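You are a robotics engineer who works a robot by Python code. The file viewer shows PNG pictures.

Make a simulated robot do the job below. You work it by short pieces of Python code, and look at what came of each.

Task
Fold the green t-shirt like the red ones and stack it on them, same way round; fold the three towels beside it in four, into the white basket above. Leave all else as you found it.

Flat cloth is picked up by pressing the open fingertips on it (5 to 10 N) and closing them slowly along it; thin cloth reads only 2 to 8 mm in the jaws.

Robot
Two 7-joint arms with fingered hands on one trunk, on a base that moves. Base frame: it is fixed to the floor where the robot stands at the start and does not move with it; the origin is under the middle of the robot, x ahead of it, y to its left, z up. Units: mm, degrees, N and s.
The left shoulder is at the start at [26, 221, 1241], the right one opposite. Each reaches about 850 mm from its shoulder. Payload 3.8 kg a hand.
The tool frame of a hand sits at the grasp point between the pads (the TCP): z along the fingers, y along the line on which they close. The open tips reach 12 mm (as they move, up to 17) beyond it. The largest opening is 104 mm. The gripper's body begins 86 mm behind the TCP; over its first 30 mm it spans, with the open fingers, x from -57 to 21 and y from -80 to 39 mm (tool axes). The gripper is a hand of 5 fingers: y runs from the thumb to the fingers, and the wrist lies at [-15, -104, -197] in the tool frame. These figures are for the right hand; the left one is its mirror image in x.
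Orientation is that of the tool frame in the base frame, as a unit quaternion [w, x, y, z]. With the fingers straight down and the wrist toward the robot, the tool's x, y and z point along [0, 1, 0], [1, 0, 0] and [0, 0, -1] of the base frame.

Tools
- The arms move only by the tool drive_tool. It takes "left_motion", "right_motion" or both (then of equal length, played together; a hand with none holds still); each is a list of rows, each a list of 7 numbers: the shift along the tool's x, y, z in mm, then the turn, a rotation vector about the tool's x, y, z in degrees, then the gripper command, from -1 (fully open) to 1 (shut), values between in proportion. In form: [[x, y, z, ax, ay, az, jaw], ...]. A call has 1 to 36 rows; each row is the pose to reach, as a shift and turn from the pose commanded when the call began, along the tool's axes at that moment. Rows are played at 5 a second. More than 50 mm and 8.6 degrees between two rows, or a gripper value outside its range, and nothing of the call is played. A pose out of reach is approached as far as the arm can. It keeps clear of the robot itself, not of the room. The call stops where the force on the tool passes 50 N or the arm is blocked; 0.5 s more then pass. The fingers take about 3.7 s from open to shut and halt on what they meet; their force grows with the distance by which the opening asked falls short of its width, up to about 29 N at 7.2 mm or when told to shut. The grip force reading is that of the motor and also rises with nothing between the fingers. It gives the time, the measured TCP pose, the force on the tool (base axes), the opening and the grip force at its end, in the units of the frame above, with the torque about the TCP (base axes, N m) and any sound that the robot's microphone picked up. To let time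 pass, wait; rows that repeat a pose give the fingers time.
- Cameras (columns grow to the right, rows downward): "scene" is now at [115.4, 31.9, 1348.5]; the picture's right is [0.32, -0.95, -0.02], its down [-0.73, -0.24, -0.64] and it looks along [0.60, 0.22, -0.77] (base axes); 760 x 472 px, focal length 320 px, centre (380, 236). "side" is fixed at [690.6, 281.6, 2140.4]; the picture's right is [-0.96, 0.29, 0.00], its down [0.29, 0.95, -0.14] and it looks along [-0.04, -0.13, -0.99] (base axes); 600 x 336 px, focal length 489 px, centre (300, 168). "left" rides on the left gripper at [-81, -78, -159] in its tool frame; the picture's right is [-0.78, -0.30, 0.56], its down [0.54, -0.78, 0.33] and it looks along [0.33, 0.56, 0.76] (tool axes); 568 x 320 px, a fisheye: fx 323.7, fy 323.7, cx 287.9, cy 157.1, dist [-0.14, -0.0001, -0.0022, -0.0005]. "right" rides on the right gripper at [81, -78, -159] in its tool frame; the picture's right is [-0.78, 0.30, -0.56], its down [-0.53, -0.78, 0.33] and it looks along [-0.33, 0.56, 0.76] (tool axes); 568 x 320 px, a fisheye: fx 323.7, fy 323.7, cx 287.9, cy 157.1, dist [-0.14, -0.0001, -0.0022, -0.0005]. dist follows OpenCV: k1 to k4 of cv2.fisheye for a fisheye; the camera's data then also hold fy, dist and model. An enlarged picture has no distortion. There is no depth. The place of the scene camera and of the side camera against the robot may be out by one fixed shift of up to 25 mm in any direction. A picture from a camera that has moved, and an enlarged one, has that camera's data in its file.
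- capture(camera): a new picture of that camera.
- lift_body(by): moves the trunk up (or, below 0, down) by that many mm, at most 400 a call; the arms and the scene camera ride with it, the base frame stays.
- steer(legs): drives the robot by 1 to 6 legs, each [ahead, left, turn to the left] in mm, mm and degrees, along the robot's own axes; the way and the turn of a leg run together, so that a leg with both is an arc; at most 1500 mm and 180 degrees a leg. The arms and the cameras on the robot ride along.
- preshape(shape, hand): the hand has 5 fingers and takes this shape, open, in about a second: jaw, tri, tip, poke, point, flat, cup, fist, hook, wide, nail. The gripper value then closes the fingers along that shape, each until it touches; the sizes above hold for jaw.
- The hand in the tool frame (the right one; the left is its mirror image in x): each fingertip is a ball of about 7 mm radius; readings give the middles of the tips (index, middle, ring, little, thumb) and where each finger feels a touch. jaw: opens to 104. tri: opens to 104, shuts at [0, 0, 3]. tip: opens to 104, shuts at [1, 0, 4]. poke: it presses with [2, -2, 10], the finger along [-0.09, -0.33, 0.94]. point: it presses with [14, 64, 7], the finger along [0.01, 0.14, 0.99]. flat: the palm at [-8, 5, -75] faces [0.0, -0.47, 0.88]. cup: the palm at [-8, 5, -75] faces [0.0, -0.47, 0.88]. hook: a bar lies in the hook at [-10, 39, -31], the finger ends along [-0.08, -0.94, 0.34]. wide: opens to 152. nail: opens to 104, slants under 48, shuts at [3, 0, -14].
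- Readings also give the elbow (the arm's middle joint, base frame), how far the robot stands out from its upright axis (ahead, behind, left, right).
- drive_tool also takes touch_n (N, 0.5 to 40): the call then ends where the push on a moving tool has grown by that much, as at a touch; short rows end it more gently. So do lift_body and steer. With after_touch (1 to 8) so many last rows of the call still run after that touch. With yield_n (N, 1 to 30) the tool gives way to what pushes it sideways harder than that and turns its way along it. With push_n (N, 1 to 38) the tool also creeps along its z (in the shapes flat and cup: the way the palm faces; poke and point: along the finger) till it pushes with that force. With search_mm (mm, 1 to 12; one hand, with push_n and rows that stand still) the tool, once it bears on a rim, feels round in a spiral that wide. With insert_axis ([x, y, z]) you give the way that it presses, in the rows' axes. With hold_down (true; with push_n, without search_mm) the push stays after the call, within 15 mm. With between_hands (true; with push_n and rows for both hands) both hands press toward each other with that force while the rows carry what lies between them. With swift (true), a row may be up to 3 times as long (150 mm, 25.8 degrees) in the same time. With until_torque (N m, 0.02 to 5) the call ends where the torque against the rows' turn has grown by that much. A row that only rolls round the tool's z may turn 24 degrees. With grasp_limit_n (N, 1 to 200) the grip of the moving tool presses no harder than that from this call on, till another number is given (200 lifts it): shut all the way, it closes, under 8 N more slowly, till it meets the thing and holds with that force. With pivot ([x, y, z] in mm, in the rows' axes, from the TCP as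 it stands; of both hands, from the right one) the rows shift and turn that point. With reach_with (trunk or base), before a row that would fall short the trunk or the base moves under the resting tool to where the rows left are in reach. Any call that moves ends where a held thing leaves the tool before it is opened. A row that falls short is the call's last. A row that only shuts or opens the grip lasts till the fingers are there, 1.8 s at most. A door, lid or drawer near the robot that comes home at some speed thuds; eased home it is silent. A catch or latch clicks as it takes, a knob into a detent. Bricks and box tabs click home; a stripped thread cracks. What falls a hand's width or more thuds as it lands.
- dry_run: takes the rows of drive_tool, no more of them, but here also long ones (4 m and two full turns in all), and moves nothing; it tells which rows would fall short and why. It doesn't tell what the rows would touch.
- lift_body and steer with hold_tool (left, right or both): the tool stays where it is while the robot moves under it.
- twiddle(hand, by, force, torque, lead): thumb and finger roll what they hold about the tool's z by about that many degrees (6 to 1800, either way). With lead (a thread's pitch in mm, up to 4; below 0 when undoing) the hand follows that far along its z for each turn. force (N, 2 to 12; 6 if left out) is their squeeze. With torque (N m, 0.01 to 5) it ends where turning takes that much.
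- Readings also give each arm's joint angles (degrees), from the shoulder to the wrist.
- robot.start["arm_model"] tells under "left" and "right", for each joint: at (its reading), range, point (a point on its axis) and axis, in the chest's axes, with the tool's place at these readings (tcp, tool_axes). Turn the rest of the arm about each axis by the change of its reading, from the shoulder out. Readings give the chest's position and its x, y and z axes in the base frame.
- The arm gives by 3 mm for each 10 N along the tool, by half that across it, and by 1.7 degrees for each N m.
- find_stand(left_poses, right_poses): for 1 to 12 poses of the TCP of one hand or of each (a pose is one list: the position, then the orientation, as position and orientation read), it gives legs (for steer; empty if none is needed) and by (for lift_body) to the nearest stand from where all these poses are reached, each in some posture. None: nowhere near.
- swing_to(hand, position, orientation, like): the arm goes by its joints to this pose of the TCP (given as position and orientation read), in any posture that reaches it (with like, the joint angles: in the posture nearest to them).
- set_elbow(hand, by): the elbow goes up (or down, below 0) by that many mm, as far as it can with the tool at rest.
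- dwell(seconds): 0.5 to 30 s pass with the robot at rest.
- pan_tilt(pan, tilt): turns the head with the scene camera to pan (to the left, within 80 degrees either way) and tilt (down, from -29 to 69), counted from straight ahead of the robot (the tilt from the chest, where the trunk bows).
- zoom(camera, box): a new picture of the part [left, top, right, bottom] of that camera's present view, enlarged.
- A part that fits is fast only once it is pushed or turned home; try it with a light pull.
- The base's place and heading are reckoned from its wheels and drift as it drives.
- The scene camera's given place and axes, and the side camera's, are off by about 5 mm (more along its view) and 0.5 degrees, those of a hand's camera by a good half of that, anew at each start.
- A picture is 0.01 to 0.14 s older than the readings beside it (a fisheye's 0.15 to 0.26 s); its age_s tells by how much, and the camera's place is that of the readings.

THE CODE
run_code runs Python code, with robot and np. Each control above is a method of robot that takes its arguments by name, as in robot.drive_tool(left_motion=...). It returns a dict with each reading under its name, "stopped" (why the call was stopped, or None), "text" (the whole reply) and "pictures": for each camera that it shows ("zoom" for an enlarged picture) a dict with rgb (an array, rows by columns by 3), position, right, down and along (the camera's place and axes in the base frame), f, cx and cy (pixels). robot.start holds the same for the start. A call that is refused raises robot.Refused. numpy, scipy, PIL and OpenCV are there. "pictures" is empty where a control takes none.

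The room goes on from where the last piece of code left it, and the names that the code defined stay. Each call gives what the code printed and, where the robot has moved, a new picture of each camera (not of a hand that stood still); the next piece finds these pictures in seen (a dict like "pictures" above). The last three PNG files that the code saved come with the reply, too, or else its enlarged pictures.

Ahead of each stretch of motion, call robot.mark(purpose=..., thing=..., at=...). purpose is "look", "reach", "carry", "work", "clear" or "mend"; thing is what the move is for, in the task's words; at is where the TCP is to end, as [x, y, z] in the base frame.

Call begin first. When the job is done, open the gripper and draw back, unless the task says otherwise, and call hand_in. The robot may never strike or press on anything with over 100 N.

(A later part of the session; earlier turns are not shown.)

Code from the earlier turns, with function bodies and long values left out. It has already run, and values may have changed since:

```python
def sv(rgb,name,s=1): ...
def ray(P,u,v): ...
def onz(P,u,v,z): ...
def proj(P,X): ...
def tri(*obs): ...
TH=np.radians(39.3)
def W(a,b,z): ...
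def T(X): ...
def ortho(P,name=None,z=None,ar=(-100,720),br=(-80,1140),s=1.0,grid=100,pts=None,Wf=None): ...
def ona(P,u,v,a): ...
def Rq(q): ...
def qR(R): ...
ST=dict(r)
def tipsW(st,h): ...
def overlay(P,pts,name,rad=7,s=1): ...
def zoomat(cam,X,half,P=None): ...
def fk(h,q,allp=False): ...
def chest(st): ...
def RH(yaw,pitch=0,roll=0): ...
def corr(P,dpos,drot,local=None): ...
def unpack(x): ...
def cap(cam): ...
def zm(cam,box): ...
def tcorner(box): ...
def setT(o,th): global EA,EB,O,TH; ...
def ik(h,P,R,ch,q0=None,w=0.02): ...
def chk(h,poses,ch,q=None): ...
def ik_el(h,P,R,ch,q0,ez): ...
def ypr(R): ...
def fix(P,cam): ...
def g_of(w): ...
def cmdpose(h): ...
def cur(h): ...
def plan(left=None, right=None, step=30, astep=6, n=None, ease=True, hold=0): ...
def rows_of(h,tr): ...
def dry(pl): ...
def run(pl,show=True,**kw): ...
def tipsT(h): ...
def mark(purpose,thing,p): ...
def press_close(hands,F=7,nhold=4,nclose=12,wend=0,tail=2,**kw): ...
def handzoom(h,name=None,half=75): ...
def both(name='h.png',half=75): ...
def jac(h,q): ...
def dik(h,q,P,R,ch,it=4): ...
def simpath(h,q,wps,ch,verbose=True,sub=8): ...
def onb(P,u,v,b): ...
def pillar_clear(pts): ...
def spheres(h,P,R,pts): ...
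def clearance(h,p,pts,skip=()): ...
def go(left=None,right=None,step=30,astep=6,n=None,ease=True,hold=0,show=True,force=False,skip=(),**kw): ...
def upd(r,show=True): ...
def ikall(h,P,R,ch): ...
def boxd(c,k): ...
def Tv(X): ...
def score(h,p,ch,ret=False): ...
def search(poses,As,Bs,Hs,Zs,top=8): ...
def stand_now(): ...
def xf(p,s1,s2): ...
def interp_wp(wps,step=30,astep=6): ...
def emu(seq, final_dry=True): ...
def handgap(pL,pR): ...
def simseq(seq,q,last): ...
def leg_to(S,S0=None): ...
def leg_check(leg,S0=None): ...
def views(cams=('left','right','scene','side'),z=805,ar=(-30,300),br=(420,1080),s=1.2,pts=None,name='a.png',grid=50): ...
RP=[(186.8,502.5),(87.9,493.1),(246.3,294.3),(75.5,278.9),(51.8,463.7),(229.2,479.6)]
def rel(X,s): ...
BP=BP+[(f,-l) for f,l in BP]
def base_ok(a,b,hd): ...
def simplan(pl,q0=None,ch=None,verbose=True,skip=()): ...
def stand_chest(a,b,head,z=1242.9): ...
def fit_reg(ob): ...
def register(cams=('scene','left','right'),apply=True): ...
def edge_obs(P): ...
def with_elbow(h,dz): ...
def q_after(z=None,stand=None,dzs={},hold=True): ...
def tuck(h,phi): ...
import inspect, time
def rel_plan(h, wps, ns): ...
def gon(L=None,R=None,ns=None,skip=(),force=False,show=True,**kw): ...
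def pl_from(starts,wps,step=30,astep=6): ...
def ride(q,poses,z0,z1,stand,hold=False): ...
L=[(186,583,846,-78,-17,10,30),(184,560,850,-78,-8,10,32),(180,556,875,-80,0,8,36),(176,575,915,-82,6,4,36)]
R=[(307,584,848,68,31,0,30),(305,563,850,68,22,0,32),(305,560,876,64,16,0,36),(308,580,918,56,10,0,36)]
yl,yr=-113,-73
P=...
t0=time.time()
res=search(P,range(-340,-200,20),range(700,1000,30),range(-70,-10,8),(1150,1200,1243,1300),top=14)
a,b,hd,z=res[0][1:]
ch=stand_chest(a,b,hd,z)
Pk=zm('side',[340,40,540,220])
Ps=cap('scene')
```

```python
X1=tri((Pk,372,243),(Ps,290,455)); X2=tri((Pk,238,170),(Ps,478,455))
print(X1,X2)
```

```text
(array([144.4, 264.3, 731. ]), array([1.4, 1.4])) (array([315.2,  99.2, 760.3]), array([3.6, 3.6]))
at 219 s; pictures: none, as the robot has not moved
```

```python
def PP(yl,yr,pl0=-2,pr0=4):
    return [('right',(186,578,815,yr,pr0,7)),('left',(306,575,815,yl,pl0,-7)),('left',(221,297,1045,yl,35,-7)),('right',(101,284,1045,yr,35,7)),
   ('left',(202,470,861,yl,32,-7)),('right',(82,457,861,yr,32,7)),('left',(245,470,1060,yl,35,-7)),('right',(125,465,1060,yr,35,7))]
for yl,yr in ((-108,-66),(-100,-58)):
    P=PP(yl,yr)
    print(handgap(P[1][1],P[0][1]))
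    res=search(P,range(-310,-225,20),range(700,1000,30),range(-66,-10,7),(1150,1200,1243,1300),top=8)
    for x in res: print(x)
    a,b,hd,z=res[0][1:]
    ch=stand_chest(a,b,hd,z)
    for h,p in P: print(h,p,score(h,p,ch,True))
```

```text
((23, 4, 4), 279)
(np.float64(11.2), -230, 790, -52, 1200)
(np.float64(11.2), -230, 760, -38, 1300)
(np.float64(11.2), -230, 760, -38, 1243)
(np.float64(11.2), -230, 760, -45, 1243)
(np.float64(11.2), -250, 820, -45, 1200)
(np.float64(11.2), -250, 820, -45, 1150)
(np.float64(11.2), -250, 790, -45, 1243)
(np.float64(11.2), -250, 790, -45, 1200)
right (186, 578, 815, -66, 4, 7) (np.float64(12.209077133589656), {'q': array([ 59, -11, -90,  77,  12, -91, 105]), 'el': array([-175,  497, 1029]), 'cl': 102, 'self': 46, 'phi': 65})
left (306, 575, 815, -108, -2, -7) (np.float64(15.462296297791346), {'q': array([ 26,  17,  11,  82,  47, -97, -60]), 'el': array([117, 852, 947]), 'cl': 46, 'self': 78, 'phi': 10})
left (221, 297, 1045, -108, 35, -7) (np.float64(18.09527351327999), {'q': array([ 53,  -2,   5,  70,  55, -76, -47]), 'el': array([ 106,  706, 1020]), 'cl': 54, 'self': 72, 'phi': -5})
right (101, 284, 1045, -66, 35, 7) (np.float64(26.775109483858092), {'q': array([ 38,   5, -37, 108, -29, -80,  52]), 'el': array([-278,  480,  961]), 'cl': 80, 'self': 60, 'phi': 25})
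left (202, 470, 861, -108, 32, -7) (np.float64(37.42695917650428), {'q': array([ 19,  42, -21,  94, 101, -45, -57]), 'el': array([162, 949, 983]), 'cl': 112, 'self': 106, 'phi': 50})
right (82, 457, 861, -66, 32, 7) (np.float64(24.820944688831403), {'q': array([ 28,  11, -71, 106, -43, -90,  85]), 'el': array([-330,  509,  931]), 'cl': 113, 'self': 55, 'phi': 35})
left (245, 470, 1060, -108, 35, -7) (np.float64(11.241820828376532), {'q': array([ 37,   3,  20, 101,  62, -98, -41]), 'el': array([ 96, 771, 964]), 'cl': 33, 'self': 67, 'phi': -10})
right (125, 465, 1060, -66, 35, 7) (np.float64(13.452926140890813), {'q': array([  36,  -10,  -58,  111,  -47, -100,   56]), 'el': array([-226,  545,  959]), 'cl': 154, 'self': 28, 'phi': 25})
((28, 4, 4), 281)
(np.float64(17.4), -230, 760, -38, 1300)
(np.float64(17.4), -230, 760, -45, 1243)
(np.float64(17.4), -230, 730, -38, 1300)
(np.float64(17.4), -250, 820, -45, 1243)
(np.float64(17.4), -250, 820, -45, 1200)
(np.float64(17.4), -250, 790, -45, 1243)
(np.float64(17.4), -250, 790, -45, 1200)
(np.float64(17.4), -250, 760, -38, 1300)
right (186, 578, 815, -58, 4, 7) (np.float64(21.357399475629595), {'q': array([ 46,  -2, -91,  69,   6, -79, 109]), 'el': array([-167,  478, 1099]), 'cl': 84, 'self': 49, 'phi': 60})
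left (306, 575, 815, -100, -2, -7) (np.float64(17.394334662402468), {'q': array([ 36,   0,  15,  48,  27, -80, -77]), 'el': array([  76,  813, 1082]), 'cl': 52, 'self': 60, 'phi': -10})
left (221, 297, 1045, -100, 35, -7) (np.float64(24.66066455242064), {'q': array([ 54,   2, -35,  47,  89, -46, -58]), 'el': array([ 111,  769, 1146]), 'cl': 80, 'self': 73, 'phi': 30})
right (101, 284, 1045, -58, 35, 7) (np.float64(19.227691910011497), {'q': array([ 11,  15, -25, 114, -33, -66,  57]), 'el': array([-332,  478, 1025]), 'cl': 57, 'self': 52, 'phi': 20})
left (202, 470, 861, -100, 32, -7) (np.float64(37.42695917650432), {'q': array([ 24,  22, -34,  67, 103, -44, -77]), 'el': array([  82,  916, 1058]), 'cl': 112, 'self': 77, 'phi': 40})
right (82, 457, 861, -58, 32, 7) (np.float64(29.737771422685597), {'q': array([ 21,  22, -75,  97, -43, -85, 104]), 'el': array([-322,  444, 1041]), 'cl': 113, 'self': 59, 'phi': 40})
left (245, 470, 1060, -100, 35, -7) (np.float64(19.601561740419314), {'q': array([ 27,  -2,   7,  87,  61, -81, -54]), 'el': array([  39,  823, 1055]), 'cl': 58, 'self': 45, 'phi': -5})
right (125, 465, 1060, -58, 35, 7) (np.float64(21.441459208325696), {'q': array([ 21,  10, -57, 116, -45, -94,  70]), 'el': array([-276,  483, 1034]), 'cl': 113, 'self': 46, 'phi': 25})
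at 219 s; pictures: none, as the robot has not moved
```

```python
def seqsim(steps,skip=()):
    q={h:np.array(ST[h+'_joint angles'],float) for h in ('left','right')}
    po={h:cur(h) for h in q}; s=np.array(stand_now(),float); z=ST['chest position'][2]
    for st in steps:
        print('--',st[0],st[1] if st[0]!='move' else '')
        if st[0]=='move':
            wps={h:w for h,w in (('left',st[1]),('right',st[2])) if w is not None}
            pl=pl_from(po,wps)
            n=len(next(iter(pl.values())))
            for h in q:
                if h not in pl: pl[h]=np.array([po[h]]*n)
            ok,q=simplan(pl,q0=q,ch=stand_chest(*s,z=z),skip=st[3] if len(st)>3 else skip)
            po={h:pl[h][-1] for h in pl}
            if not ok: print('   NOT OK')
        elif st[0]=='lift':
            q,po,c=ride(q,po,z,z+st[1],s,hold=len(st)>2); z+=st[1]
        elif st[0]=='leg':
            s1=np.array(st[1],float); best={}; mb=1e9
            for t in np.linspace(0,1,12):
                si=s+(s1-s)*t; mb=min(mb,base_ok(*si)); c=stand_chest(*si,z=z)
                for h in q:
                    p=xf(po[h],s,si); _,_,pp=fk(h,q[h],True)
                    for k,v in clearance(h,p,c[0]+pp@c[1].T,skip).items():
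                        if v[0]<best.get(k,(1e9,))[0]: best[k]=(int(v[0]),h,v[1])
            print('   base gap',int(mb),{k:v for k,v in best.items() if v[0]<70})
            po={h:xf(po[h],s,s1) for h in po}; s=s1; print('  ',{h:np.round(po[h]).astype(int).tolist() for h in po})
        elif st[0]=='elbow':
            h=st[1]; c=stand_chest(*s,z=z); _,_,pp=fk(h,q[h],True); ez=(c[0]+pp@c[1].T)[3][2]
            q[h],e,pts=ik_el(h,W(*po[h][:3]),RH(*po[h][3:6]),c,q[h],ez+st[2]); print('  ',h,round(e),np.round(q[h]),T(pts[3]))
    return q,po
S0=np.array(stand_now()); S1=np.array((-272,748,-27.)); S2=np.array((-250,785,-45.))
for dz in (0,70):
    print('==========',dz)
    hl=xf((306,577,960-dz,-102,5,-7,36),S2,S0); hr=xf((186,580,960-dz,-60,10,7,36),S2,S0); print(hl,hr)
    steps=[('move',[(200,850,930,-66,6,0,36),hl],[(270,760,935,25,10,3,36),hr])]+([('lift',dz)] if dz else [])+[('leg',S1),('leg',S2),
      ('move',[(306,575,815,-102,-2,-7,36)],[(186,578,815,-60,4,7,36)]),
      ('move',[(290,570,920,-102,15,-7,0),(250,500,1055,-102,33,-7,0),(221,297,1060,-100,38,-7,0)],[(170,570,920,-60,18,7,0),(130,497,1055,-60,33,7,0),(101,284,1060,-58,38,7,0)]),
      ('move',[(212,380,970,-100,38,-7,0),(202,470,861,-100,34,-7,0)],[(92,367,970,-58,38,7,0),(82,457,861,-58,34,7,0)],('red',))]
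    seqsim(steps)
```

```text
========== 0
[ 247.9 1082.7  960.   -52.5    5.    -7.    36. ] [167.7 993.4 960.  -10.5  10.    7.   36. ]
-- move 
sim l err 0 limit margin 22(j2) end q [ 83  65 -71  91 113 -64 -36] elb [-114 1284 1116] {}
sim r err 0 limit margin 2(j2) end q [  46  -21  -56   95  -25 -111   65] elb [-40 719 947] {'pillar': (30, 'upper'), 'table': (44, 'upper'), 'red': (45, 'upper')}
sim arms gap 14 ('hand1', 'hand4', 0)
-- leg [-272.  748.  -27.]
   base gap 29 {'shelf': (7, 'left', 'hand5'), 'basket': (25, 'left', 'hand5')}
   {'left': [321, 722, 960, -84, 5, -7, 36], 'right': [206, 688, 960, -42, 10, 7, 36]}
-- leg [-250.  785.  -45.]
   base gap 41 {'shelf': (-18, 'left', 'hand5'), 'basket': (-5, 'left', 'hand5')}
   {'left': [306, 577, 960, -102, 5, -7, 36], 'right': [186, 580, 960, -60, 10, 7, 36]}
-- move 
sim l err 0 limit margin 50(j5) end q [ 74  58 -78  83 107 -55 -42] elb [ 224  953 1077] {'shelf': (-18, 'hand5'), 'basket': (-5, 'hand5'), 'table': (33, 'hand0'), 'red': (50, 'hand0')}
sim r err 0 limit margin 2(j2) end q [ 35 -14 -59  87 -22 -95  73] elb [-205  561  906] {'table': (36, 'hand0'), 'red': (17, 'hand0')}
sim arms gap 26 ('hand4', 'hand4', 5)
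   NOT OK
-- move 
sim l err 0 limit margin 36(j5) end q [ 86  32 -71  73 113 -30 -30] elb [ 217  813 1102] {'shelf': (0, 'hand5'), 'basket': (22, 'hand5'), 'table': (33, 'hand0'), 'red': (50, 'hand0')}
sim r err 0 limit margin 2(j6) end q [ 45  15 -34 118 -18 -85  49] elb [-276  414  933] {'pillar': (45, 'hand2'), 'table': (36, 'hand0'), 'red': (17, 'hand0')}
sim arms gap 26 ('hand4', 'hand4', 0)
   NOT OK
-- move 
sim l err 0 limit margin 40(j5) end q [ 51  58 -62 100 123 -21 -56] elb [ 200  976 1025] {'shelf': (67, 'hand5'), 'table': (68, 'hand3')}
sim r err 0 limit margin 21(j4) end q [ 22  13 -59 118 -48 -85  72] elb [-343  504  867] {'pillar': (45, 'hand2'), 'table': (68, 'hand3')}
sim arms gap 55 ('hand4', 'hand4', 9)
========== 70
[ 247.9 1082.7  890.   -52.5    5.    -7.    36. ] [167.7 993.4 890.  -10.5  10.    7.   36. ]
-- move 
sim l err 0 limit margin 22(j2) end q [ 76  65 -73  89 113 -57 -41] elb [-115 1281 1097] {}
sim r err 0 limit margin 5(j2) end q [  38  -18  -59   93  -28 -102   68] elb [-66 702 918] {'pillar': (30, 'upper'), 'table': (41, 'upper'), 'red': (45, 'upper')}
sim arms gap 14 ('hand1', 'hand4', 0)
-- lift 70
  ride left e0 [ 74  61 -74  84 114 -57 -43] [-117 1272 1168]
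  ride right e0 [  36  -17  -58   90  -26 -100   69] [-74 700 996]
-- leg [-272.  748.  -27.]
   base gap 29 {'shelf': (7, 'left', 'hand5'), 'basket': (25, 'left', 'hand5')}
   {'left': [321, 722, 960, -84, 5, -7, 36], 'right': [206, 688, 960, -42, 10, 7, 36]}
-- leg [-250.  785.  -45.]
   base gap 41 {'shelf': (-18, 'left', 'hand5'), 'basket': (-5, 'left', 'hand5')}
   {'left': [306, 577, 960, -102, 5, -7, 36], 'right': [186, 580, 960, -60, 10, 7, 36]}
-- move 
sim l err 0 limit margin 50(j5) end q [ 65  50 -80  69 110 -51 -52] elb [ 206  930 1121] {'shelf': (-18, 'hand5'), 'basket': (-5, 'hand5'), 'table': (33, 'hand0'), 'red': (50, 'hand0')}
sim r err 0 limit margin 5(j2) end q [ 29 -14 -58  75 -24 -83  77] elb [-223  579  974] {'table': (36, 'hand0'), 'red': (17, 'hand0')}
sim arms gap 26 ('hand4', 'hand4', 5)
   NOT OK
-- move 
sim l err 0 limit margin 33(j5) end q [ 76  27 -69  65 121 -29 -46] elb [ 191  810 1141] {'shelf': (0, 'hand5'), 'basket': (22, 'hand5'), 'table': (33, 'hand0'), 'red': (50, 'hand0')}
sim r err 0 limit margin 9(j2) end q [ 39  22 -41 112 -20 -77  61] elb [-323  415 1003] {'pillar': (45, 'hand2'), 'table': (36, 'hand0'), 'red': (17, 'hand0')}
sim arms gap 26 ('hand4', 'hand4', 0)
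   NOT OK
-- move 
sim l err 0 limit margin 34(j5) end q [ 40  48 -57  86 130 -25 -73] elb [ 168  961 1053] {'shelf': (67, 'hand5'), 'table': (68, 'hand3')}
sim r err 0 limit margin 29(j4) end q [ 19  15 -62 106 -49 -79  84] elb [-358  508  943] {'pillar': (45, 'hand2'), 'table': (68, 'hand3')}
sim arms gap 55 ('hand4', 'hand4', 9)
at 219 s; pictures: none, as the robot has not moved
```

```python
hl=xf((268,600,895,-102,3,-7,36),S2,S0); hr=xf((150,603,895,-60,8,7,36),S2,S0); print(hl,hr)
Lsw=[(190,850,950,-66,6,0,36),hl]; Rsw=[(255,760,965,25,10,3,36),hr]
tail=[('leg',S1),('leg',S2),
      ('move',[(300,578,850,-102,0,-7,36),(306,575,815,-102,-2,-7,36)],[(182,581,850,-60,4,7,36),(186,578,815,-60,4,7,36)]),
      ('move',[(296,572,850,-102,5,-7,0),(268,560,920,-102,17,-7,0),(240,490,1055,-102,33,-7,0),(221,297,1060,-100,38,-7,0)],[(176,575,850,-60,9,7,0),(148,561,920,-60,19,7,0),(120,487,1055,-60,33,7,0),(101,284,1060,-58,38,7,0)]),
      ('move',[(212,380,970,-100,38,-7,0),(202,470,861,-100,34,-7,0)],[(92,367,970,-58,38,7,0),(82,457,861,-58,34,7,0)],('red',))]
seqsim([('lift',80),('move',Lsw,Rsw)]+tail)
```

```text
[ 205.8 1068.8  895.   -52.5    3.    -7.    36. ] [126.9 981.  895.  -10.5   8.    7.   36. ]
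-- lift 80
  ride left e0 [ 82  -2 -85  75  82 -49 -13] [  30 1002 1174]
  ride right e0 [ 36  34  -5  89  69 -84 -41] [ -55  430 1039]
-- move 
sim l err 0 limit margin 21(j2) end q [ 67  64 -79  91 111 -48 -44] elb [-139 1278 1164] {}
sim r err 0 limit margin 6(j2) end q [ 17 -17 -56  92 -38 -91  67] elb [-152  691  968] {'pillar': (36, 'upper'), 'shelf': (59, 'hand0')}
sim arms gap 14 ('hand1', 'hand4', 0)
-- leg [-272.  748.  -27.]
   base gap 29 {'shelf': (51, 'left', 'hand5')}
   {'left': [278, 732, 895, -84, 3, -7, 36], 'right': [165, 699, 895, -42, 8, 7, 36]}
-- leg [-250.  785.  -45.]
   base gap 41 {'shelf': (25, 'left', 'hand5'), 'basket': (50, 'left', 'hand5')}
   {'left': [268, 600, 895, -102, 3, -7, 36], 'right': [150, 603, 895, -60, 8, 7, 36]}
-- move 
sim l err 0 limit margin 52(j5) end q [ 64  48 -81  66 111 -50 -53] elb [ 203  925 1128] {'shelf': (19, 'hand5'), 'basket': (47, 'hand5'), 'table': (33, 'hand0'), 'red': (50, 'hand0')}
sim r err 0 limit margin 3(j2) end q [ 22 -19 -50  73 -34 -78  72] elb [-231  617  979] {'table': (36, 'hand0'), 'red': (17, 'hand0')}
sim arms gap 22 ('hand4', 'hand4', 2)
-- move 
sim l err 0 limit margin 35(j5) end q [ 74  26 -69  63 122 -29 -49] elb [ 187  808 1147] {'shelf': (23, 'hand5'), 'basket': (42, 'hand5'), 'table': (33, 'hand0'), 'red': (50, 'hand0')}
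sim r err 0 limit margin 4(j2) end q [ 30  12 -32 111 -27 -71  51] elb [-311  468  981] {'pillar': (45, 'hand2'), 'table': (36, 'hand0'), 'red': (17, 'hand0')}
sim arms gap 26 ('hand4', 'hand4', 0)
-- move 
sim l err 0 limit margin 33(j5) end q [ 39  46 -57  84 131 -26 -75] elb [ 163  958 1058] {'shelf': (67, 'hand5'), 'table': (68, 'hand3')}
sim r err 0 limit margin 30(j4) end q [  8   8 -52 104 -57 -69  79] elb [-371  567  939] {'pillar': (45, 'hand2'), 'table': (68, 'hand3')}
sim arms gap 55 ('hand4', 'hand4', 9)
at 219 s; pictures: none, as the robot has not moved
```

```python
mark('reach','green t-shirt',(268,600,895))
upd(robot.lift_body(by=80),False)
r=go(Lsw,Rsw,step=38,astep=7)
l1=leg_to(S1); l2=leg_to(S2,tuple(S1)); print(l1,l2)
leg_check(l1); leg_check(l2,tuple(S1))
ortho(zm('side',[260,130,520,336]),'b.png',z=815,ar=(100,420),br=(460,850),s=2,grid=50)
```

```text
sim l err 0 limit margin 20(j2) end q [ 40  55 -41  90  93 -62 -41] elb [-155 1254 1096] {}
sim r err 0 limit margin 8(j2) end q [ 21 -15 -58  91 -34 -93  70] elb [-134  681  972] {'pillar': (21, 'upper'), 'shelf': (61, 'hand0')}
sim arms gap 20 ('hand1', 'hand4', 0)
dry: 16 rows; every row is in reach
t 223.9 stopped: None
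  l T [ 207.4 1067.8  894.9] ypr [-52.9   3.2  -7.1] F [-0.2  0.2  0.2] w 34.3 g 0.1 q [ 41  56 -43  89  95 -62 -42] elb [-153 1255 1100]
  r T [128.9 982.1 896.6] ypr [-10.9   8.3   7.1] F [0.1 0.1 0.2] w 35.6 g 0.1 q [  37   -8  -70   91  -16 -100   85] elb [-64 655 999]
[8.559696464240462, -46.775093009736665, -31.50920301095111] [-3.965969746336893, 43.04168795028329, -18.0]
leg [  8.6 -46.8 -31.5] ends [-272.  748.  -27.] base gap 28 {'shelf': (49, 'left', 'hand5'), 'basket': (75, 'left', 'hand5')}
leg [ -4.  43. -18.] ends [-250.  785.  -45.] base gap 41 {'shelf': (24, 'left', 'hand5'), 'basket': (49, 'left', 'hand5')}
at 224 s; pictures: scene, right, left, side, b.png
```

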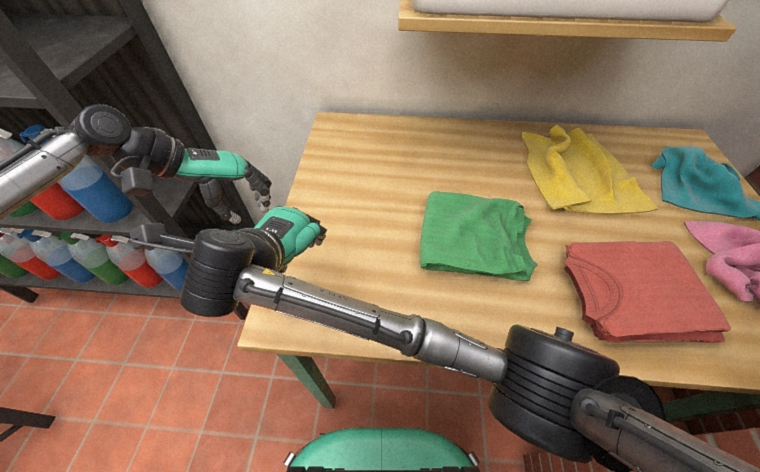

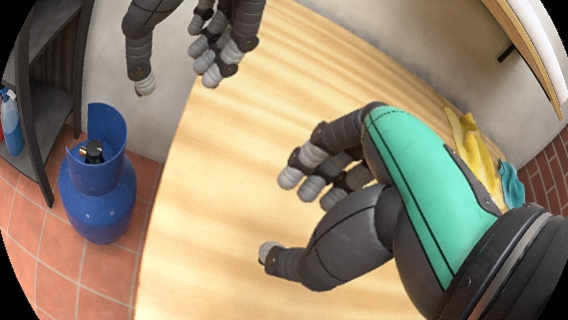

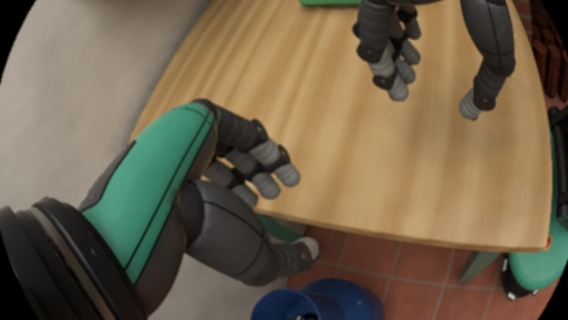

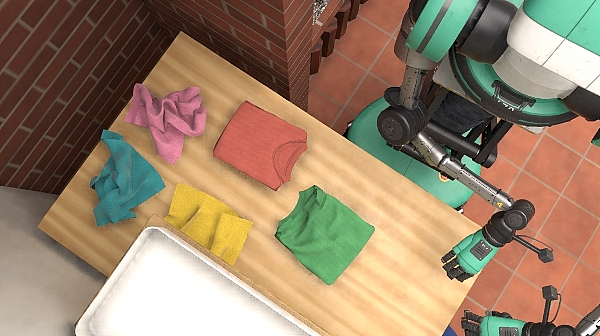

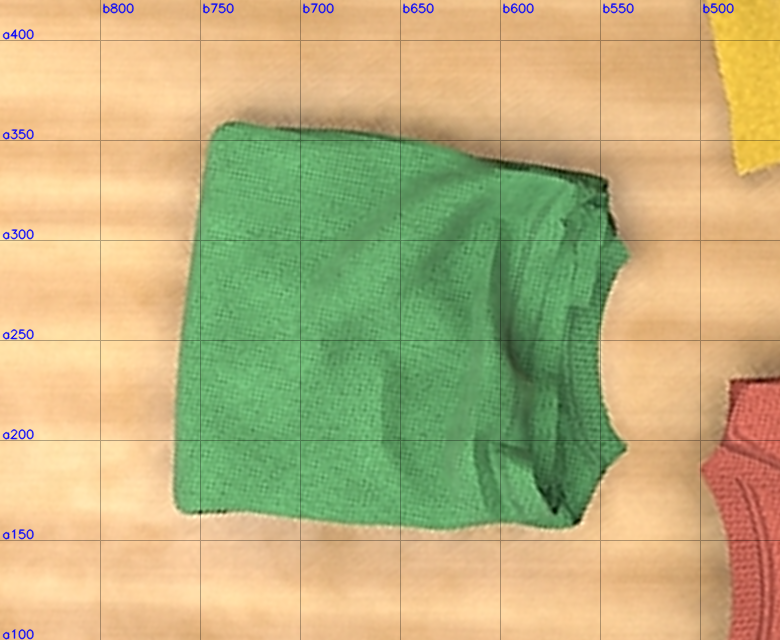

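```python
S2=np.array((-256,785,-45.)); l2=leg_to(S2,tuple(S1))
r=upd(robot.steer(legs=[l1,l2]))
print(stand_now())
x=register()
print(stand_now(),cur('left'),cur('right'))
views(('left','right','scene','side'),z=820,ar=(100,400),br=(440,800),s=1.6,name='a.png')
```

```text
t 227.0 stopped: None
  l T [260.4 581.2 895.7] ypr [-104.1    3.2   -7. ] F [0.1 0.2 0. ] w 34.3 g 0.1 q [ 41  56 -43  89  94 -62 -42] elb [ 180  979 1100]
  r T [144.  588.1 896.7] ypr [-62.    8.3   7.1] F [0.1 0.2 0. ] w 35.6 g 0.0 q [  37   -8  -70   91  -16 -100   85] elb [-232  534  999]
(np.float64(-250.43265467698083), np.float64(780.4193782503804), np.float64(-46.290796989048886))
scene n [48, 0, 7, 9] da,db,dth [1.0, -9.98, -0.85] res 0.3
left n [8, 0, 0, 0] da,db,dth [3.41, 0.0, -1.94] res 0.5
right n [4, 0, 0, 7] da,db,dth [1.33, 6.94, -0.6] res 0.4
all [0.82, 6.07, -0.82] 0.5027791919333637
(np.float64(-250.83455452763167), np.float64(767.8722515993679), np.float64(-45.46792972091383)) [ 262.8  576.   895.7 -103.2    3.2   -7.    36. ] [146.3 581.3 896.7 -61.2   8.3   7.1  36. ]
at 227 s; pictures: scene, right, left, side, a.png
```

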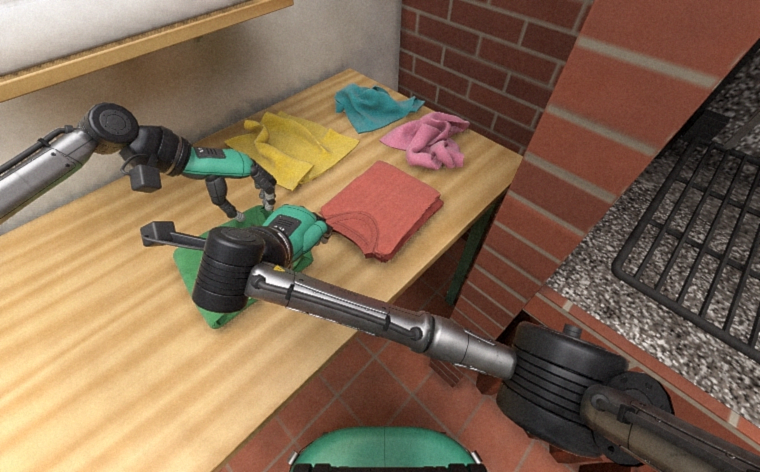

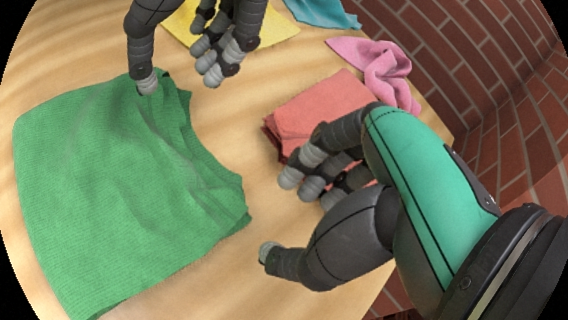

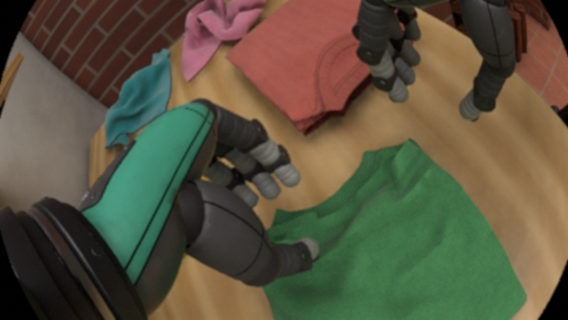

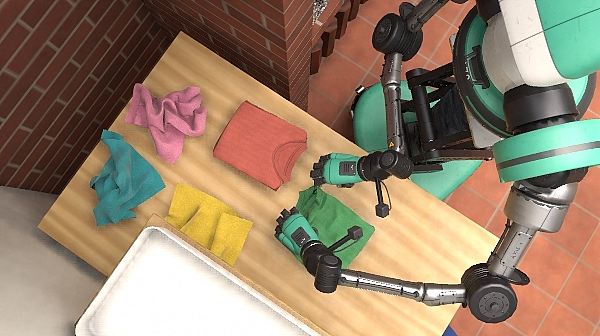

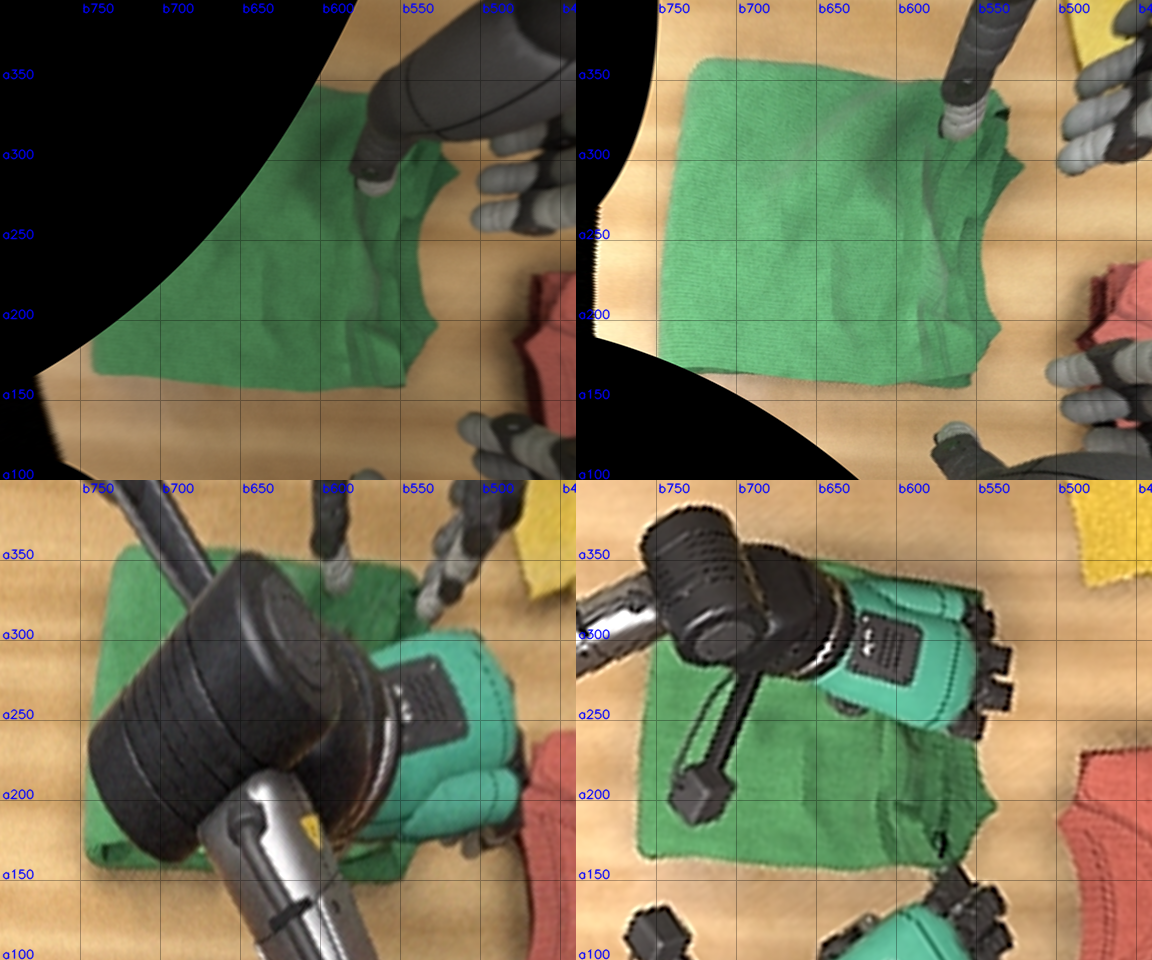

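```python
Pl,Pr,Psd,Psc=cap('left'),cap('right'),cap('side'),cap('scene')
def uv_of(P,a,b,z): return tuple(proj(P,W(a,b,z)))
def tri_o(*obs):
    X,e=tri(*[(P,)+uv_of(P,a,b,z) for P,a,b,z in obs]); return T(X),e
print(tri_o((Pl,197,527,820),(Pr,195,535,820)))
print(tri_o((Pl,292,514,820),(Pr,297,521,820)))
for z in (810,820,830):
    print(z,onz(Psd,*uv_of(Psd,195.5,537,820),z),onz(Psd,*uv_of(Psd,291,535,820),z))
o1=ortho(Pl,None,z=833,ar=(20,280),br=(250,540),s=2,grid=50,pts=RP); o2=ortho(Psc,None,z=833,ar=(20,280),br=(250,540),s=2,grid=50,pts=RP); o3=ortho(zm('side',[190,80,330,210]),None,z=833,ar=(20,280),br=(250,540),s=2,grid=50,pts=RP)
sv(np.hstack([o1,o2,o3]),'a.png')
```

```text
(array([196.7, 523.1, 808.3]), array([3., 3.]))
(array([288.5, 527.6, 834.1]), array([3.6, 3.6]))
810 [652.4 191.  810. ] [728.  250.6 810. ]
820 [652.6 191.8 820. ] [727.6 251.  820. ]
830 [652.8 192.7 830. ] [727.3 251.4 830. ]
at 227 s; pictures: a.png
```

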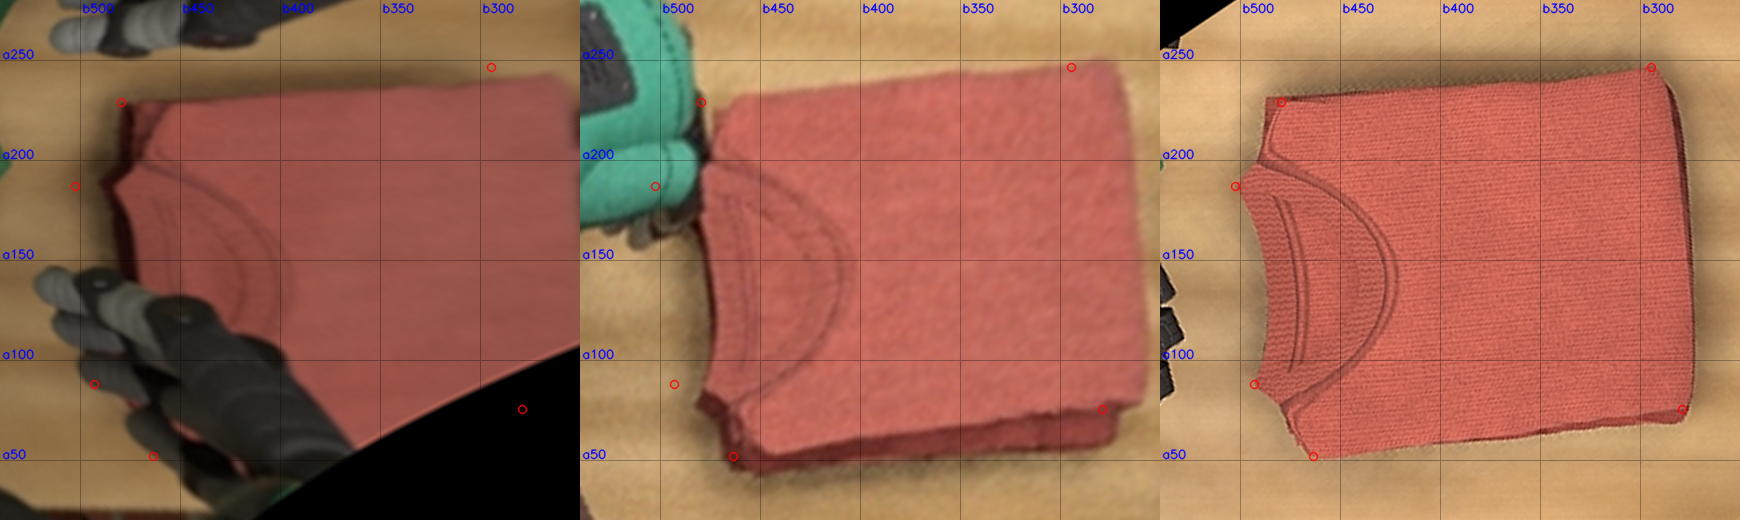

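```python
setT(W(0,-14.5,0),TH)
print(stand_now(),cur('left'),cur('right'))
Pl,Pr=zm('left',[250,110,450,300]),zm('right',[100,50,300,250])
o1=ortho(Pl,None,z=822,ar=(140,350),br=(510,660),s=3.5,grid=25); o2=ortho(Pr,None,z=822,ar=(140,350),br=(510,660),s=3.5,grid=25)
sv(np.hstack([o1,o2]),'a.png'); sv(Pr['rgb'],'b.png',1.6)
```

```text
(np.float64(-250.83455452763172), np.float64(782.3722515993679), np.float64(-45.46792972091383)) [ 262.8  590.5  895.7 -103.2    3.2   -7.    36. ] [146.3 595.8 896.7 -61.2   8.3   7.1  36. ]
at 227 s; pictures: a.png, b.png
```

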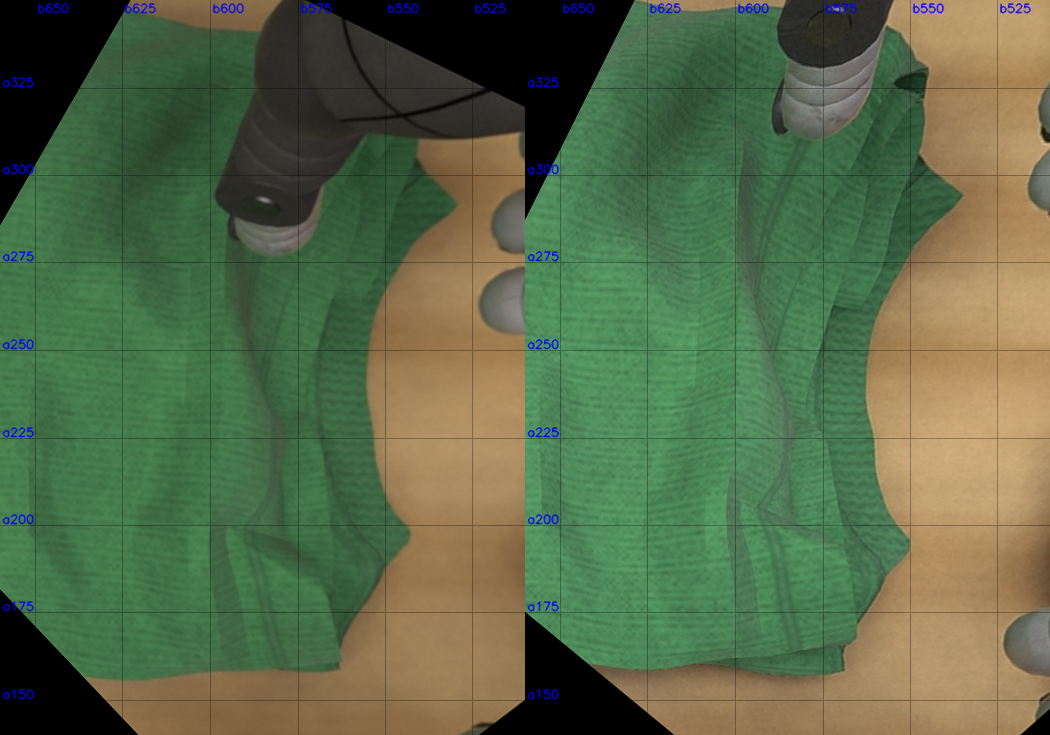

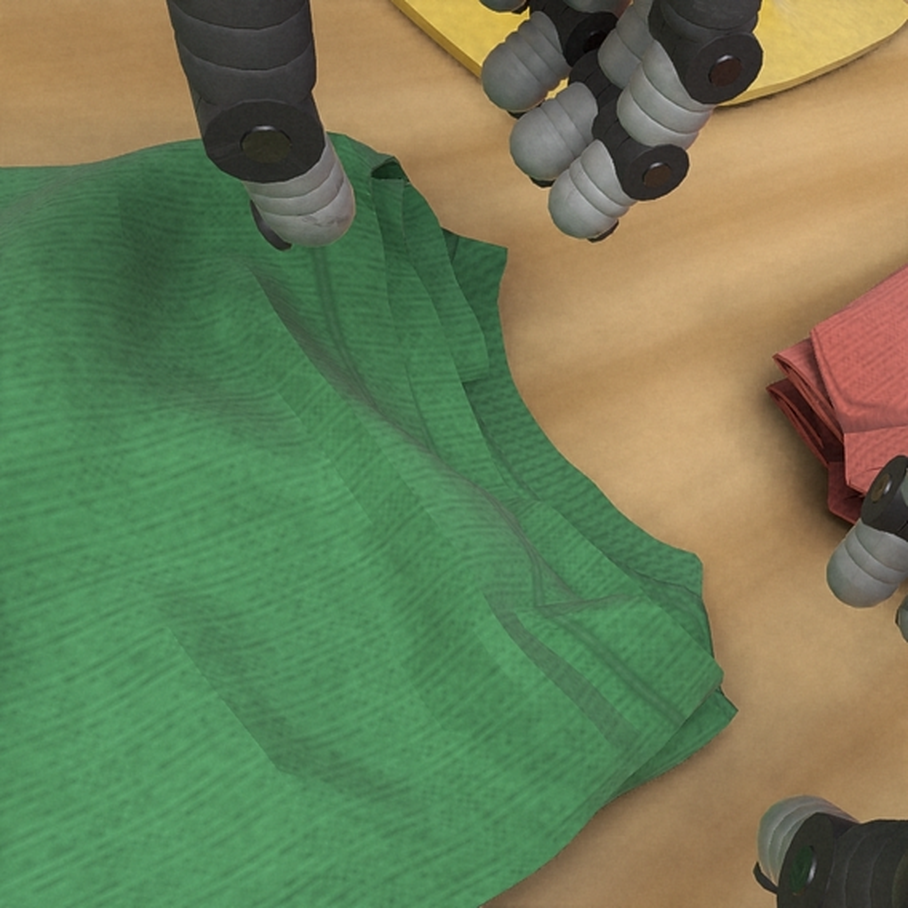

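```python
pL=(306,576,836,-106,-4,-7,42); pR=(187,577,836,-64,-1,8,42)
print(handgap(pL,pR))
mark('reach','green t-shirt',(306,576,825))
r=go([(296,579,858,-105,-2,-7,42),pL],[(178,581,858,-63,2,8,42),pR],step=16)
both()
print(tipsT('left'),tipsT('right'))
```

```text
((15, 4, 4), 277)
sim l err 0 limit margin 47(j6) end q [ 50  43 -49  65  89 -68 -53] elb [ 177  915 1085] {'shelf': (17, 'hand5'), 'basket': (46, 'hand5'), 'table': (53, 'hand0'), 'red': (56, 'hand0')}
sim r err 0 limit margin 10(j2) end q [ 39 -13 -64  72  -9 -87  85] elb [-208  549 1010] {'table': (54, 'hand0'), 'red': (28, 'hand0')}
sim arms gap 15 ('hand4', 'hand4', 6)
dry: 7 rows; every row is in reach
t 229.5 stopped: None
  l T [305.9 576.1 836.3] ypr [-106.1   -3.8   -7.1] F [0.  0.  0.1] w 40.8 g 0.1 q [ 50  42 -49  65  89 -68 -53] elb [ 178  916 1085]
  r T [186.2 577.2 835.7] ypr [-63.9  -1.2   8.1] F [-0.1  0.7 -0.3] w 41.0 g 0.1 q [ 52  -8 -79  72   9 -87  97] elb [-192  503 1046]
[[290.8 551.1 831.3]
 [308.4 547.2 829.2]
 [324.1 540.9 831.1]
 [338.4 535.1 841.1]
 [314.6 604.1 835.1]] [[205.3 555.4 832.6]
 [189.  547.3 829.8]
 [173.9 539.9 831. ]
 [160.2 530.7 841.3]
 [173.7 602.2 833.1]]
at 230 s; pictures: scene, right, left, side, h.png
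```

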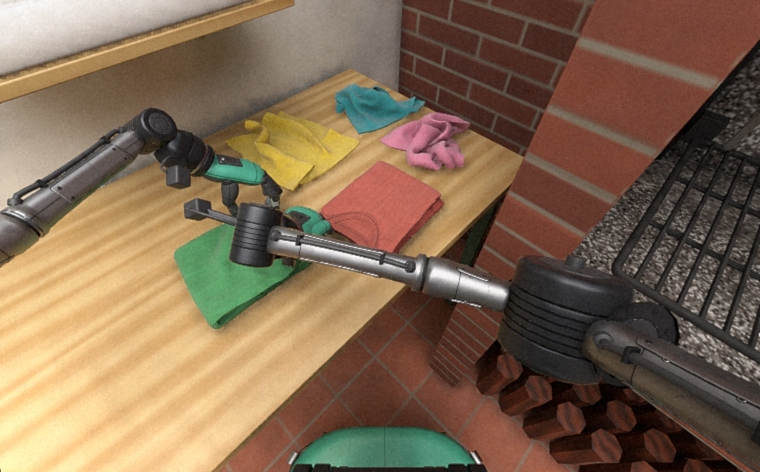

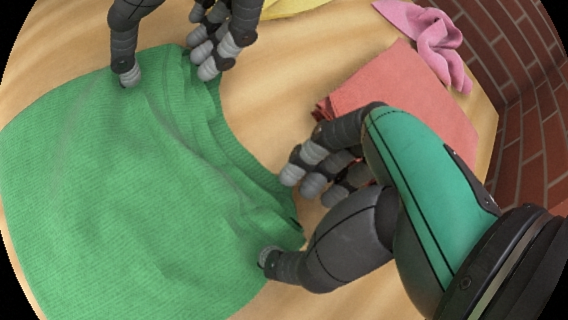

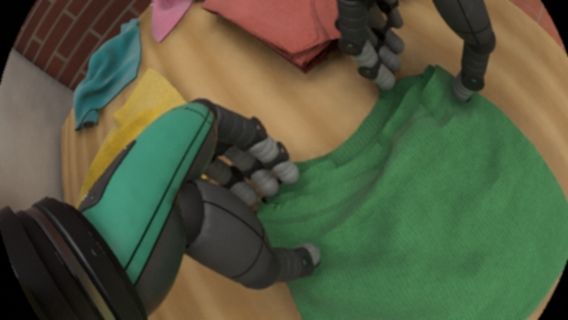

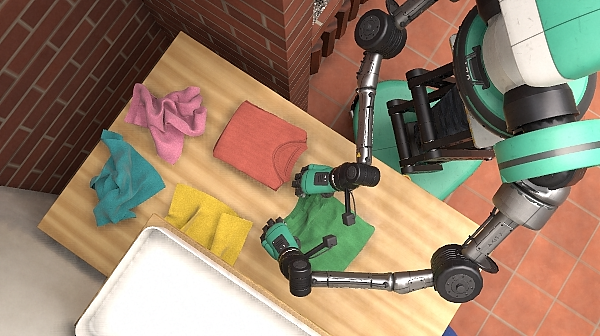

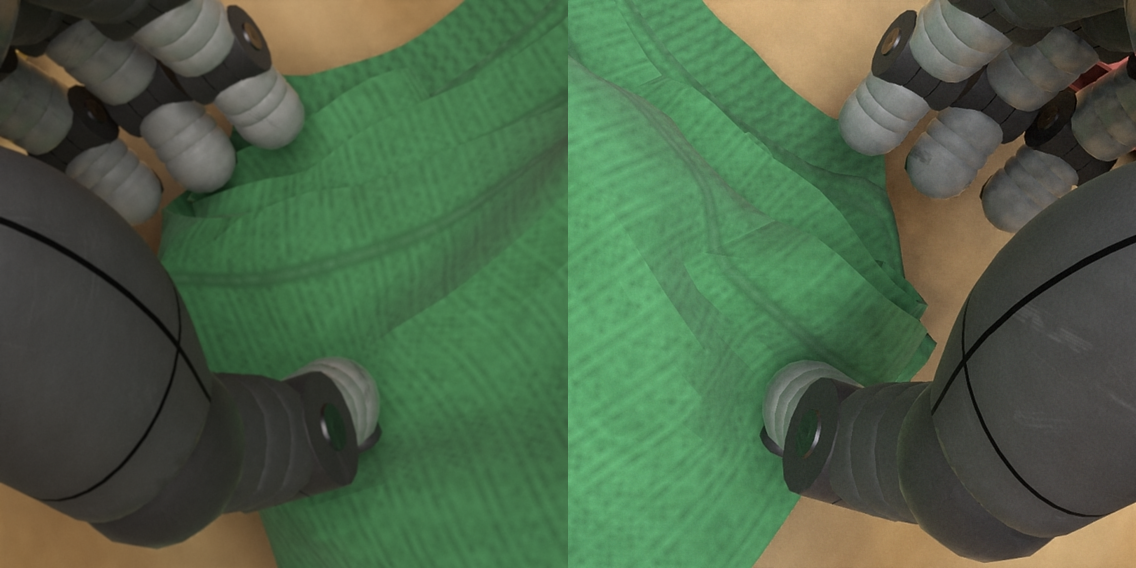

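```python
mark('work','green t-shirt',(306,577,814))
go([(306,577,823,-106,-4,-7,42)],[(188,580,823,-64,-1,8,42)],n=2,show=False)
r=press_close(['left','right'],F=8,nhold=5,nclose=9,tail=1)
both()
ortho(zm('side',[260,130,520,336]),'b.png',z=815,ar=(100,420),br=(460,850),s=2,grid=50)
```

```text
sim l err 0 limit margin 47(j6) end q [ 49  41 -49  63  89 -67 -55] elb [ 175  913 1081] {'shelf': (40, 'hand5'), 'basket': (69, 'hand5'), 'table': (40, 'hand0'), 'red': (50, 'hand0')}
sim r err 0 limit margin 13(j2) end q [ 51  -9 -80  69   9 -85  98] elb [-190  509 1044] {'table': (41, 'hand0'), 'red': (19, 'hand0')}
sim arms gap 14 ('hand4', 'hand4', 1)
dry: 2 rows; every row is in reach
t 235.9 stopped: None
  l T [304.1 576.2 816.4] ypr [-106.    -3.8   -6.6] F [-1.8 -1.4  7.9] w 8.1 g 29.3 q [ 48  41 -49  63  89 -66 -55] elb [ 174  912 1078]
  r T [189.3 581.5 817.2] ypr [-63.8  -0.7   8.1] F [0.4 0.5 8.2] w 8.4 g 29.2 q [ 54 -10 -84  68  12 -84 101] elb [-185  506 1051]
at 237 s; pictures: scene, right, left, side, h.png, b.png
```

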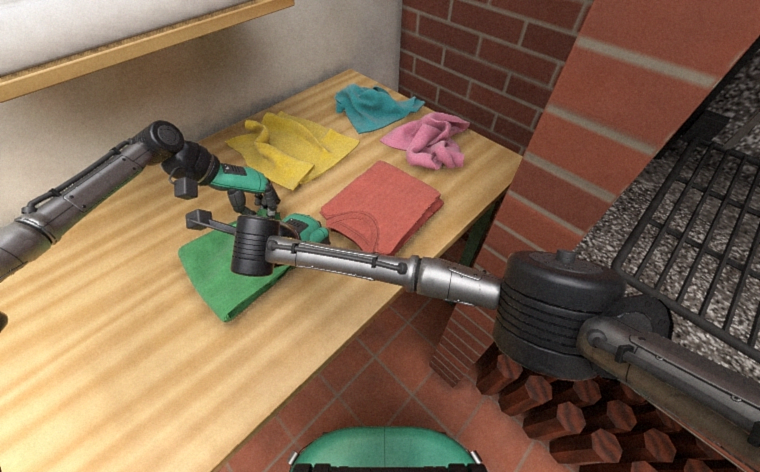

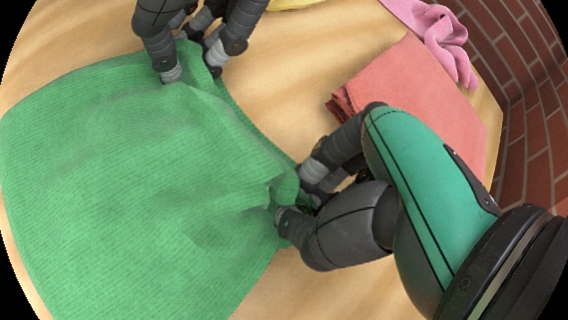

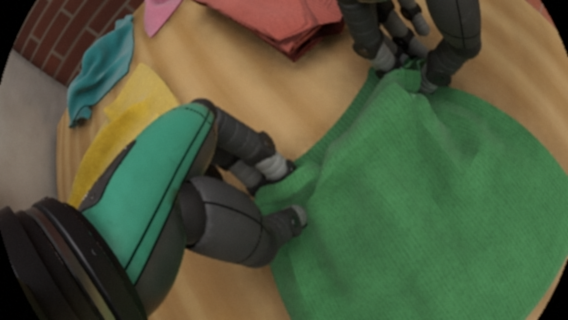

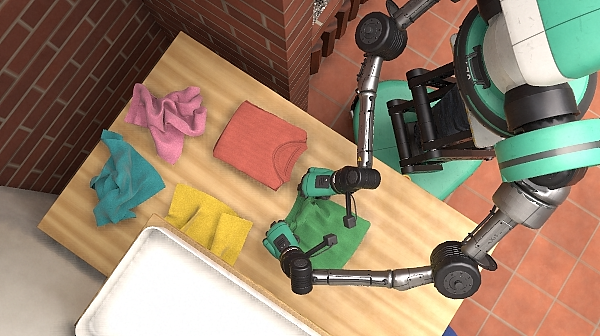

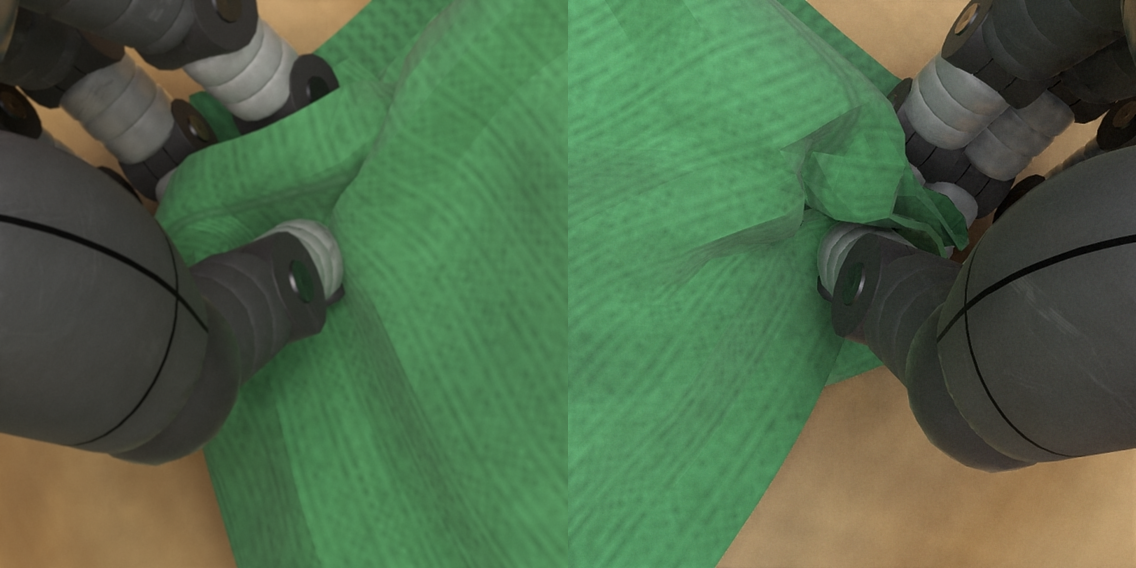

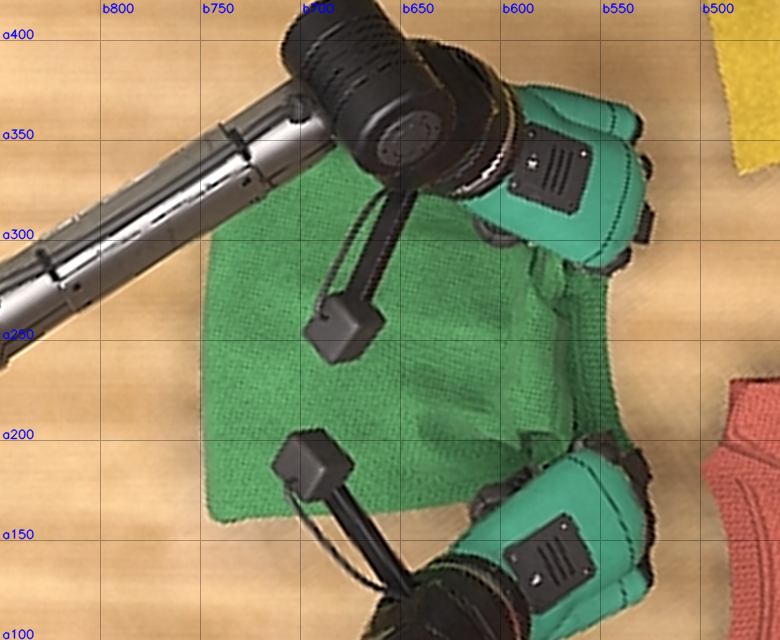

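```python
mark('carry','green t-shirt',(285,575,872))
r=go([(298,576,845,-106,2,-7,0),(283,574,875,-106,8,-7,0)],[(182,581,845,-64,5,8,0),(166,579,875,-64,11,8,0)],step=14)
both()
sv(zm('scene',[170,180,350,330])['rgb'],'a.png',1.2)
```

```text
sim l err 0 limit margin 49(j6) end q [ 41  49 -41  77  98 -62 -54] elb [ 171  961 1082] {'shelf': (26, 'hand5'), 'basket': (55, 'hand5'), 'table': (38, 'hand0'), 'red': (47, 'hand0')}
sim r err 0 limit margin 13(j2) end q [ 56  -6 -87  82   4 -97 106] elb [-191  487 1057] {'table': (39, 'hand0'), 'red': (19, 'hand0')}
sim arms gap 14 ('hand4', 'hand4', 0)
dry: 7 rows; every row is in reach
t 238.5 stopped: None
  l T [283.9 575.6 872.3] ypr [-106.     7.5   -7.3] F [-0.   0.3  0.1] w 5.1 g 29.2 q [ 41  49 -41  77  98 -63 -53] elb [ 171  960 1081]
  r T [166.3 577.9 873.5] ypr [-64.2  10.8   7.9] F [-0.4  0.5 -0.6] w 5.9 g 29.3 q [ 58  -6 -90  82   7 -97 108] elb [-187  482 1065]
at 238 s; pictures: scene, right, left, side, h.png, a.png
```

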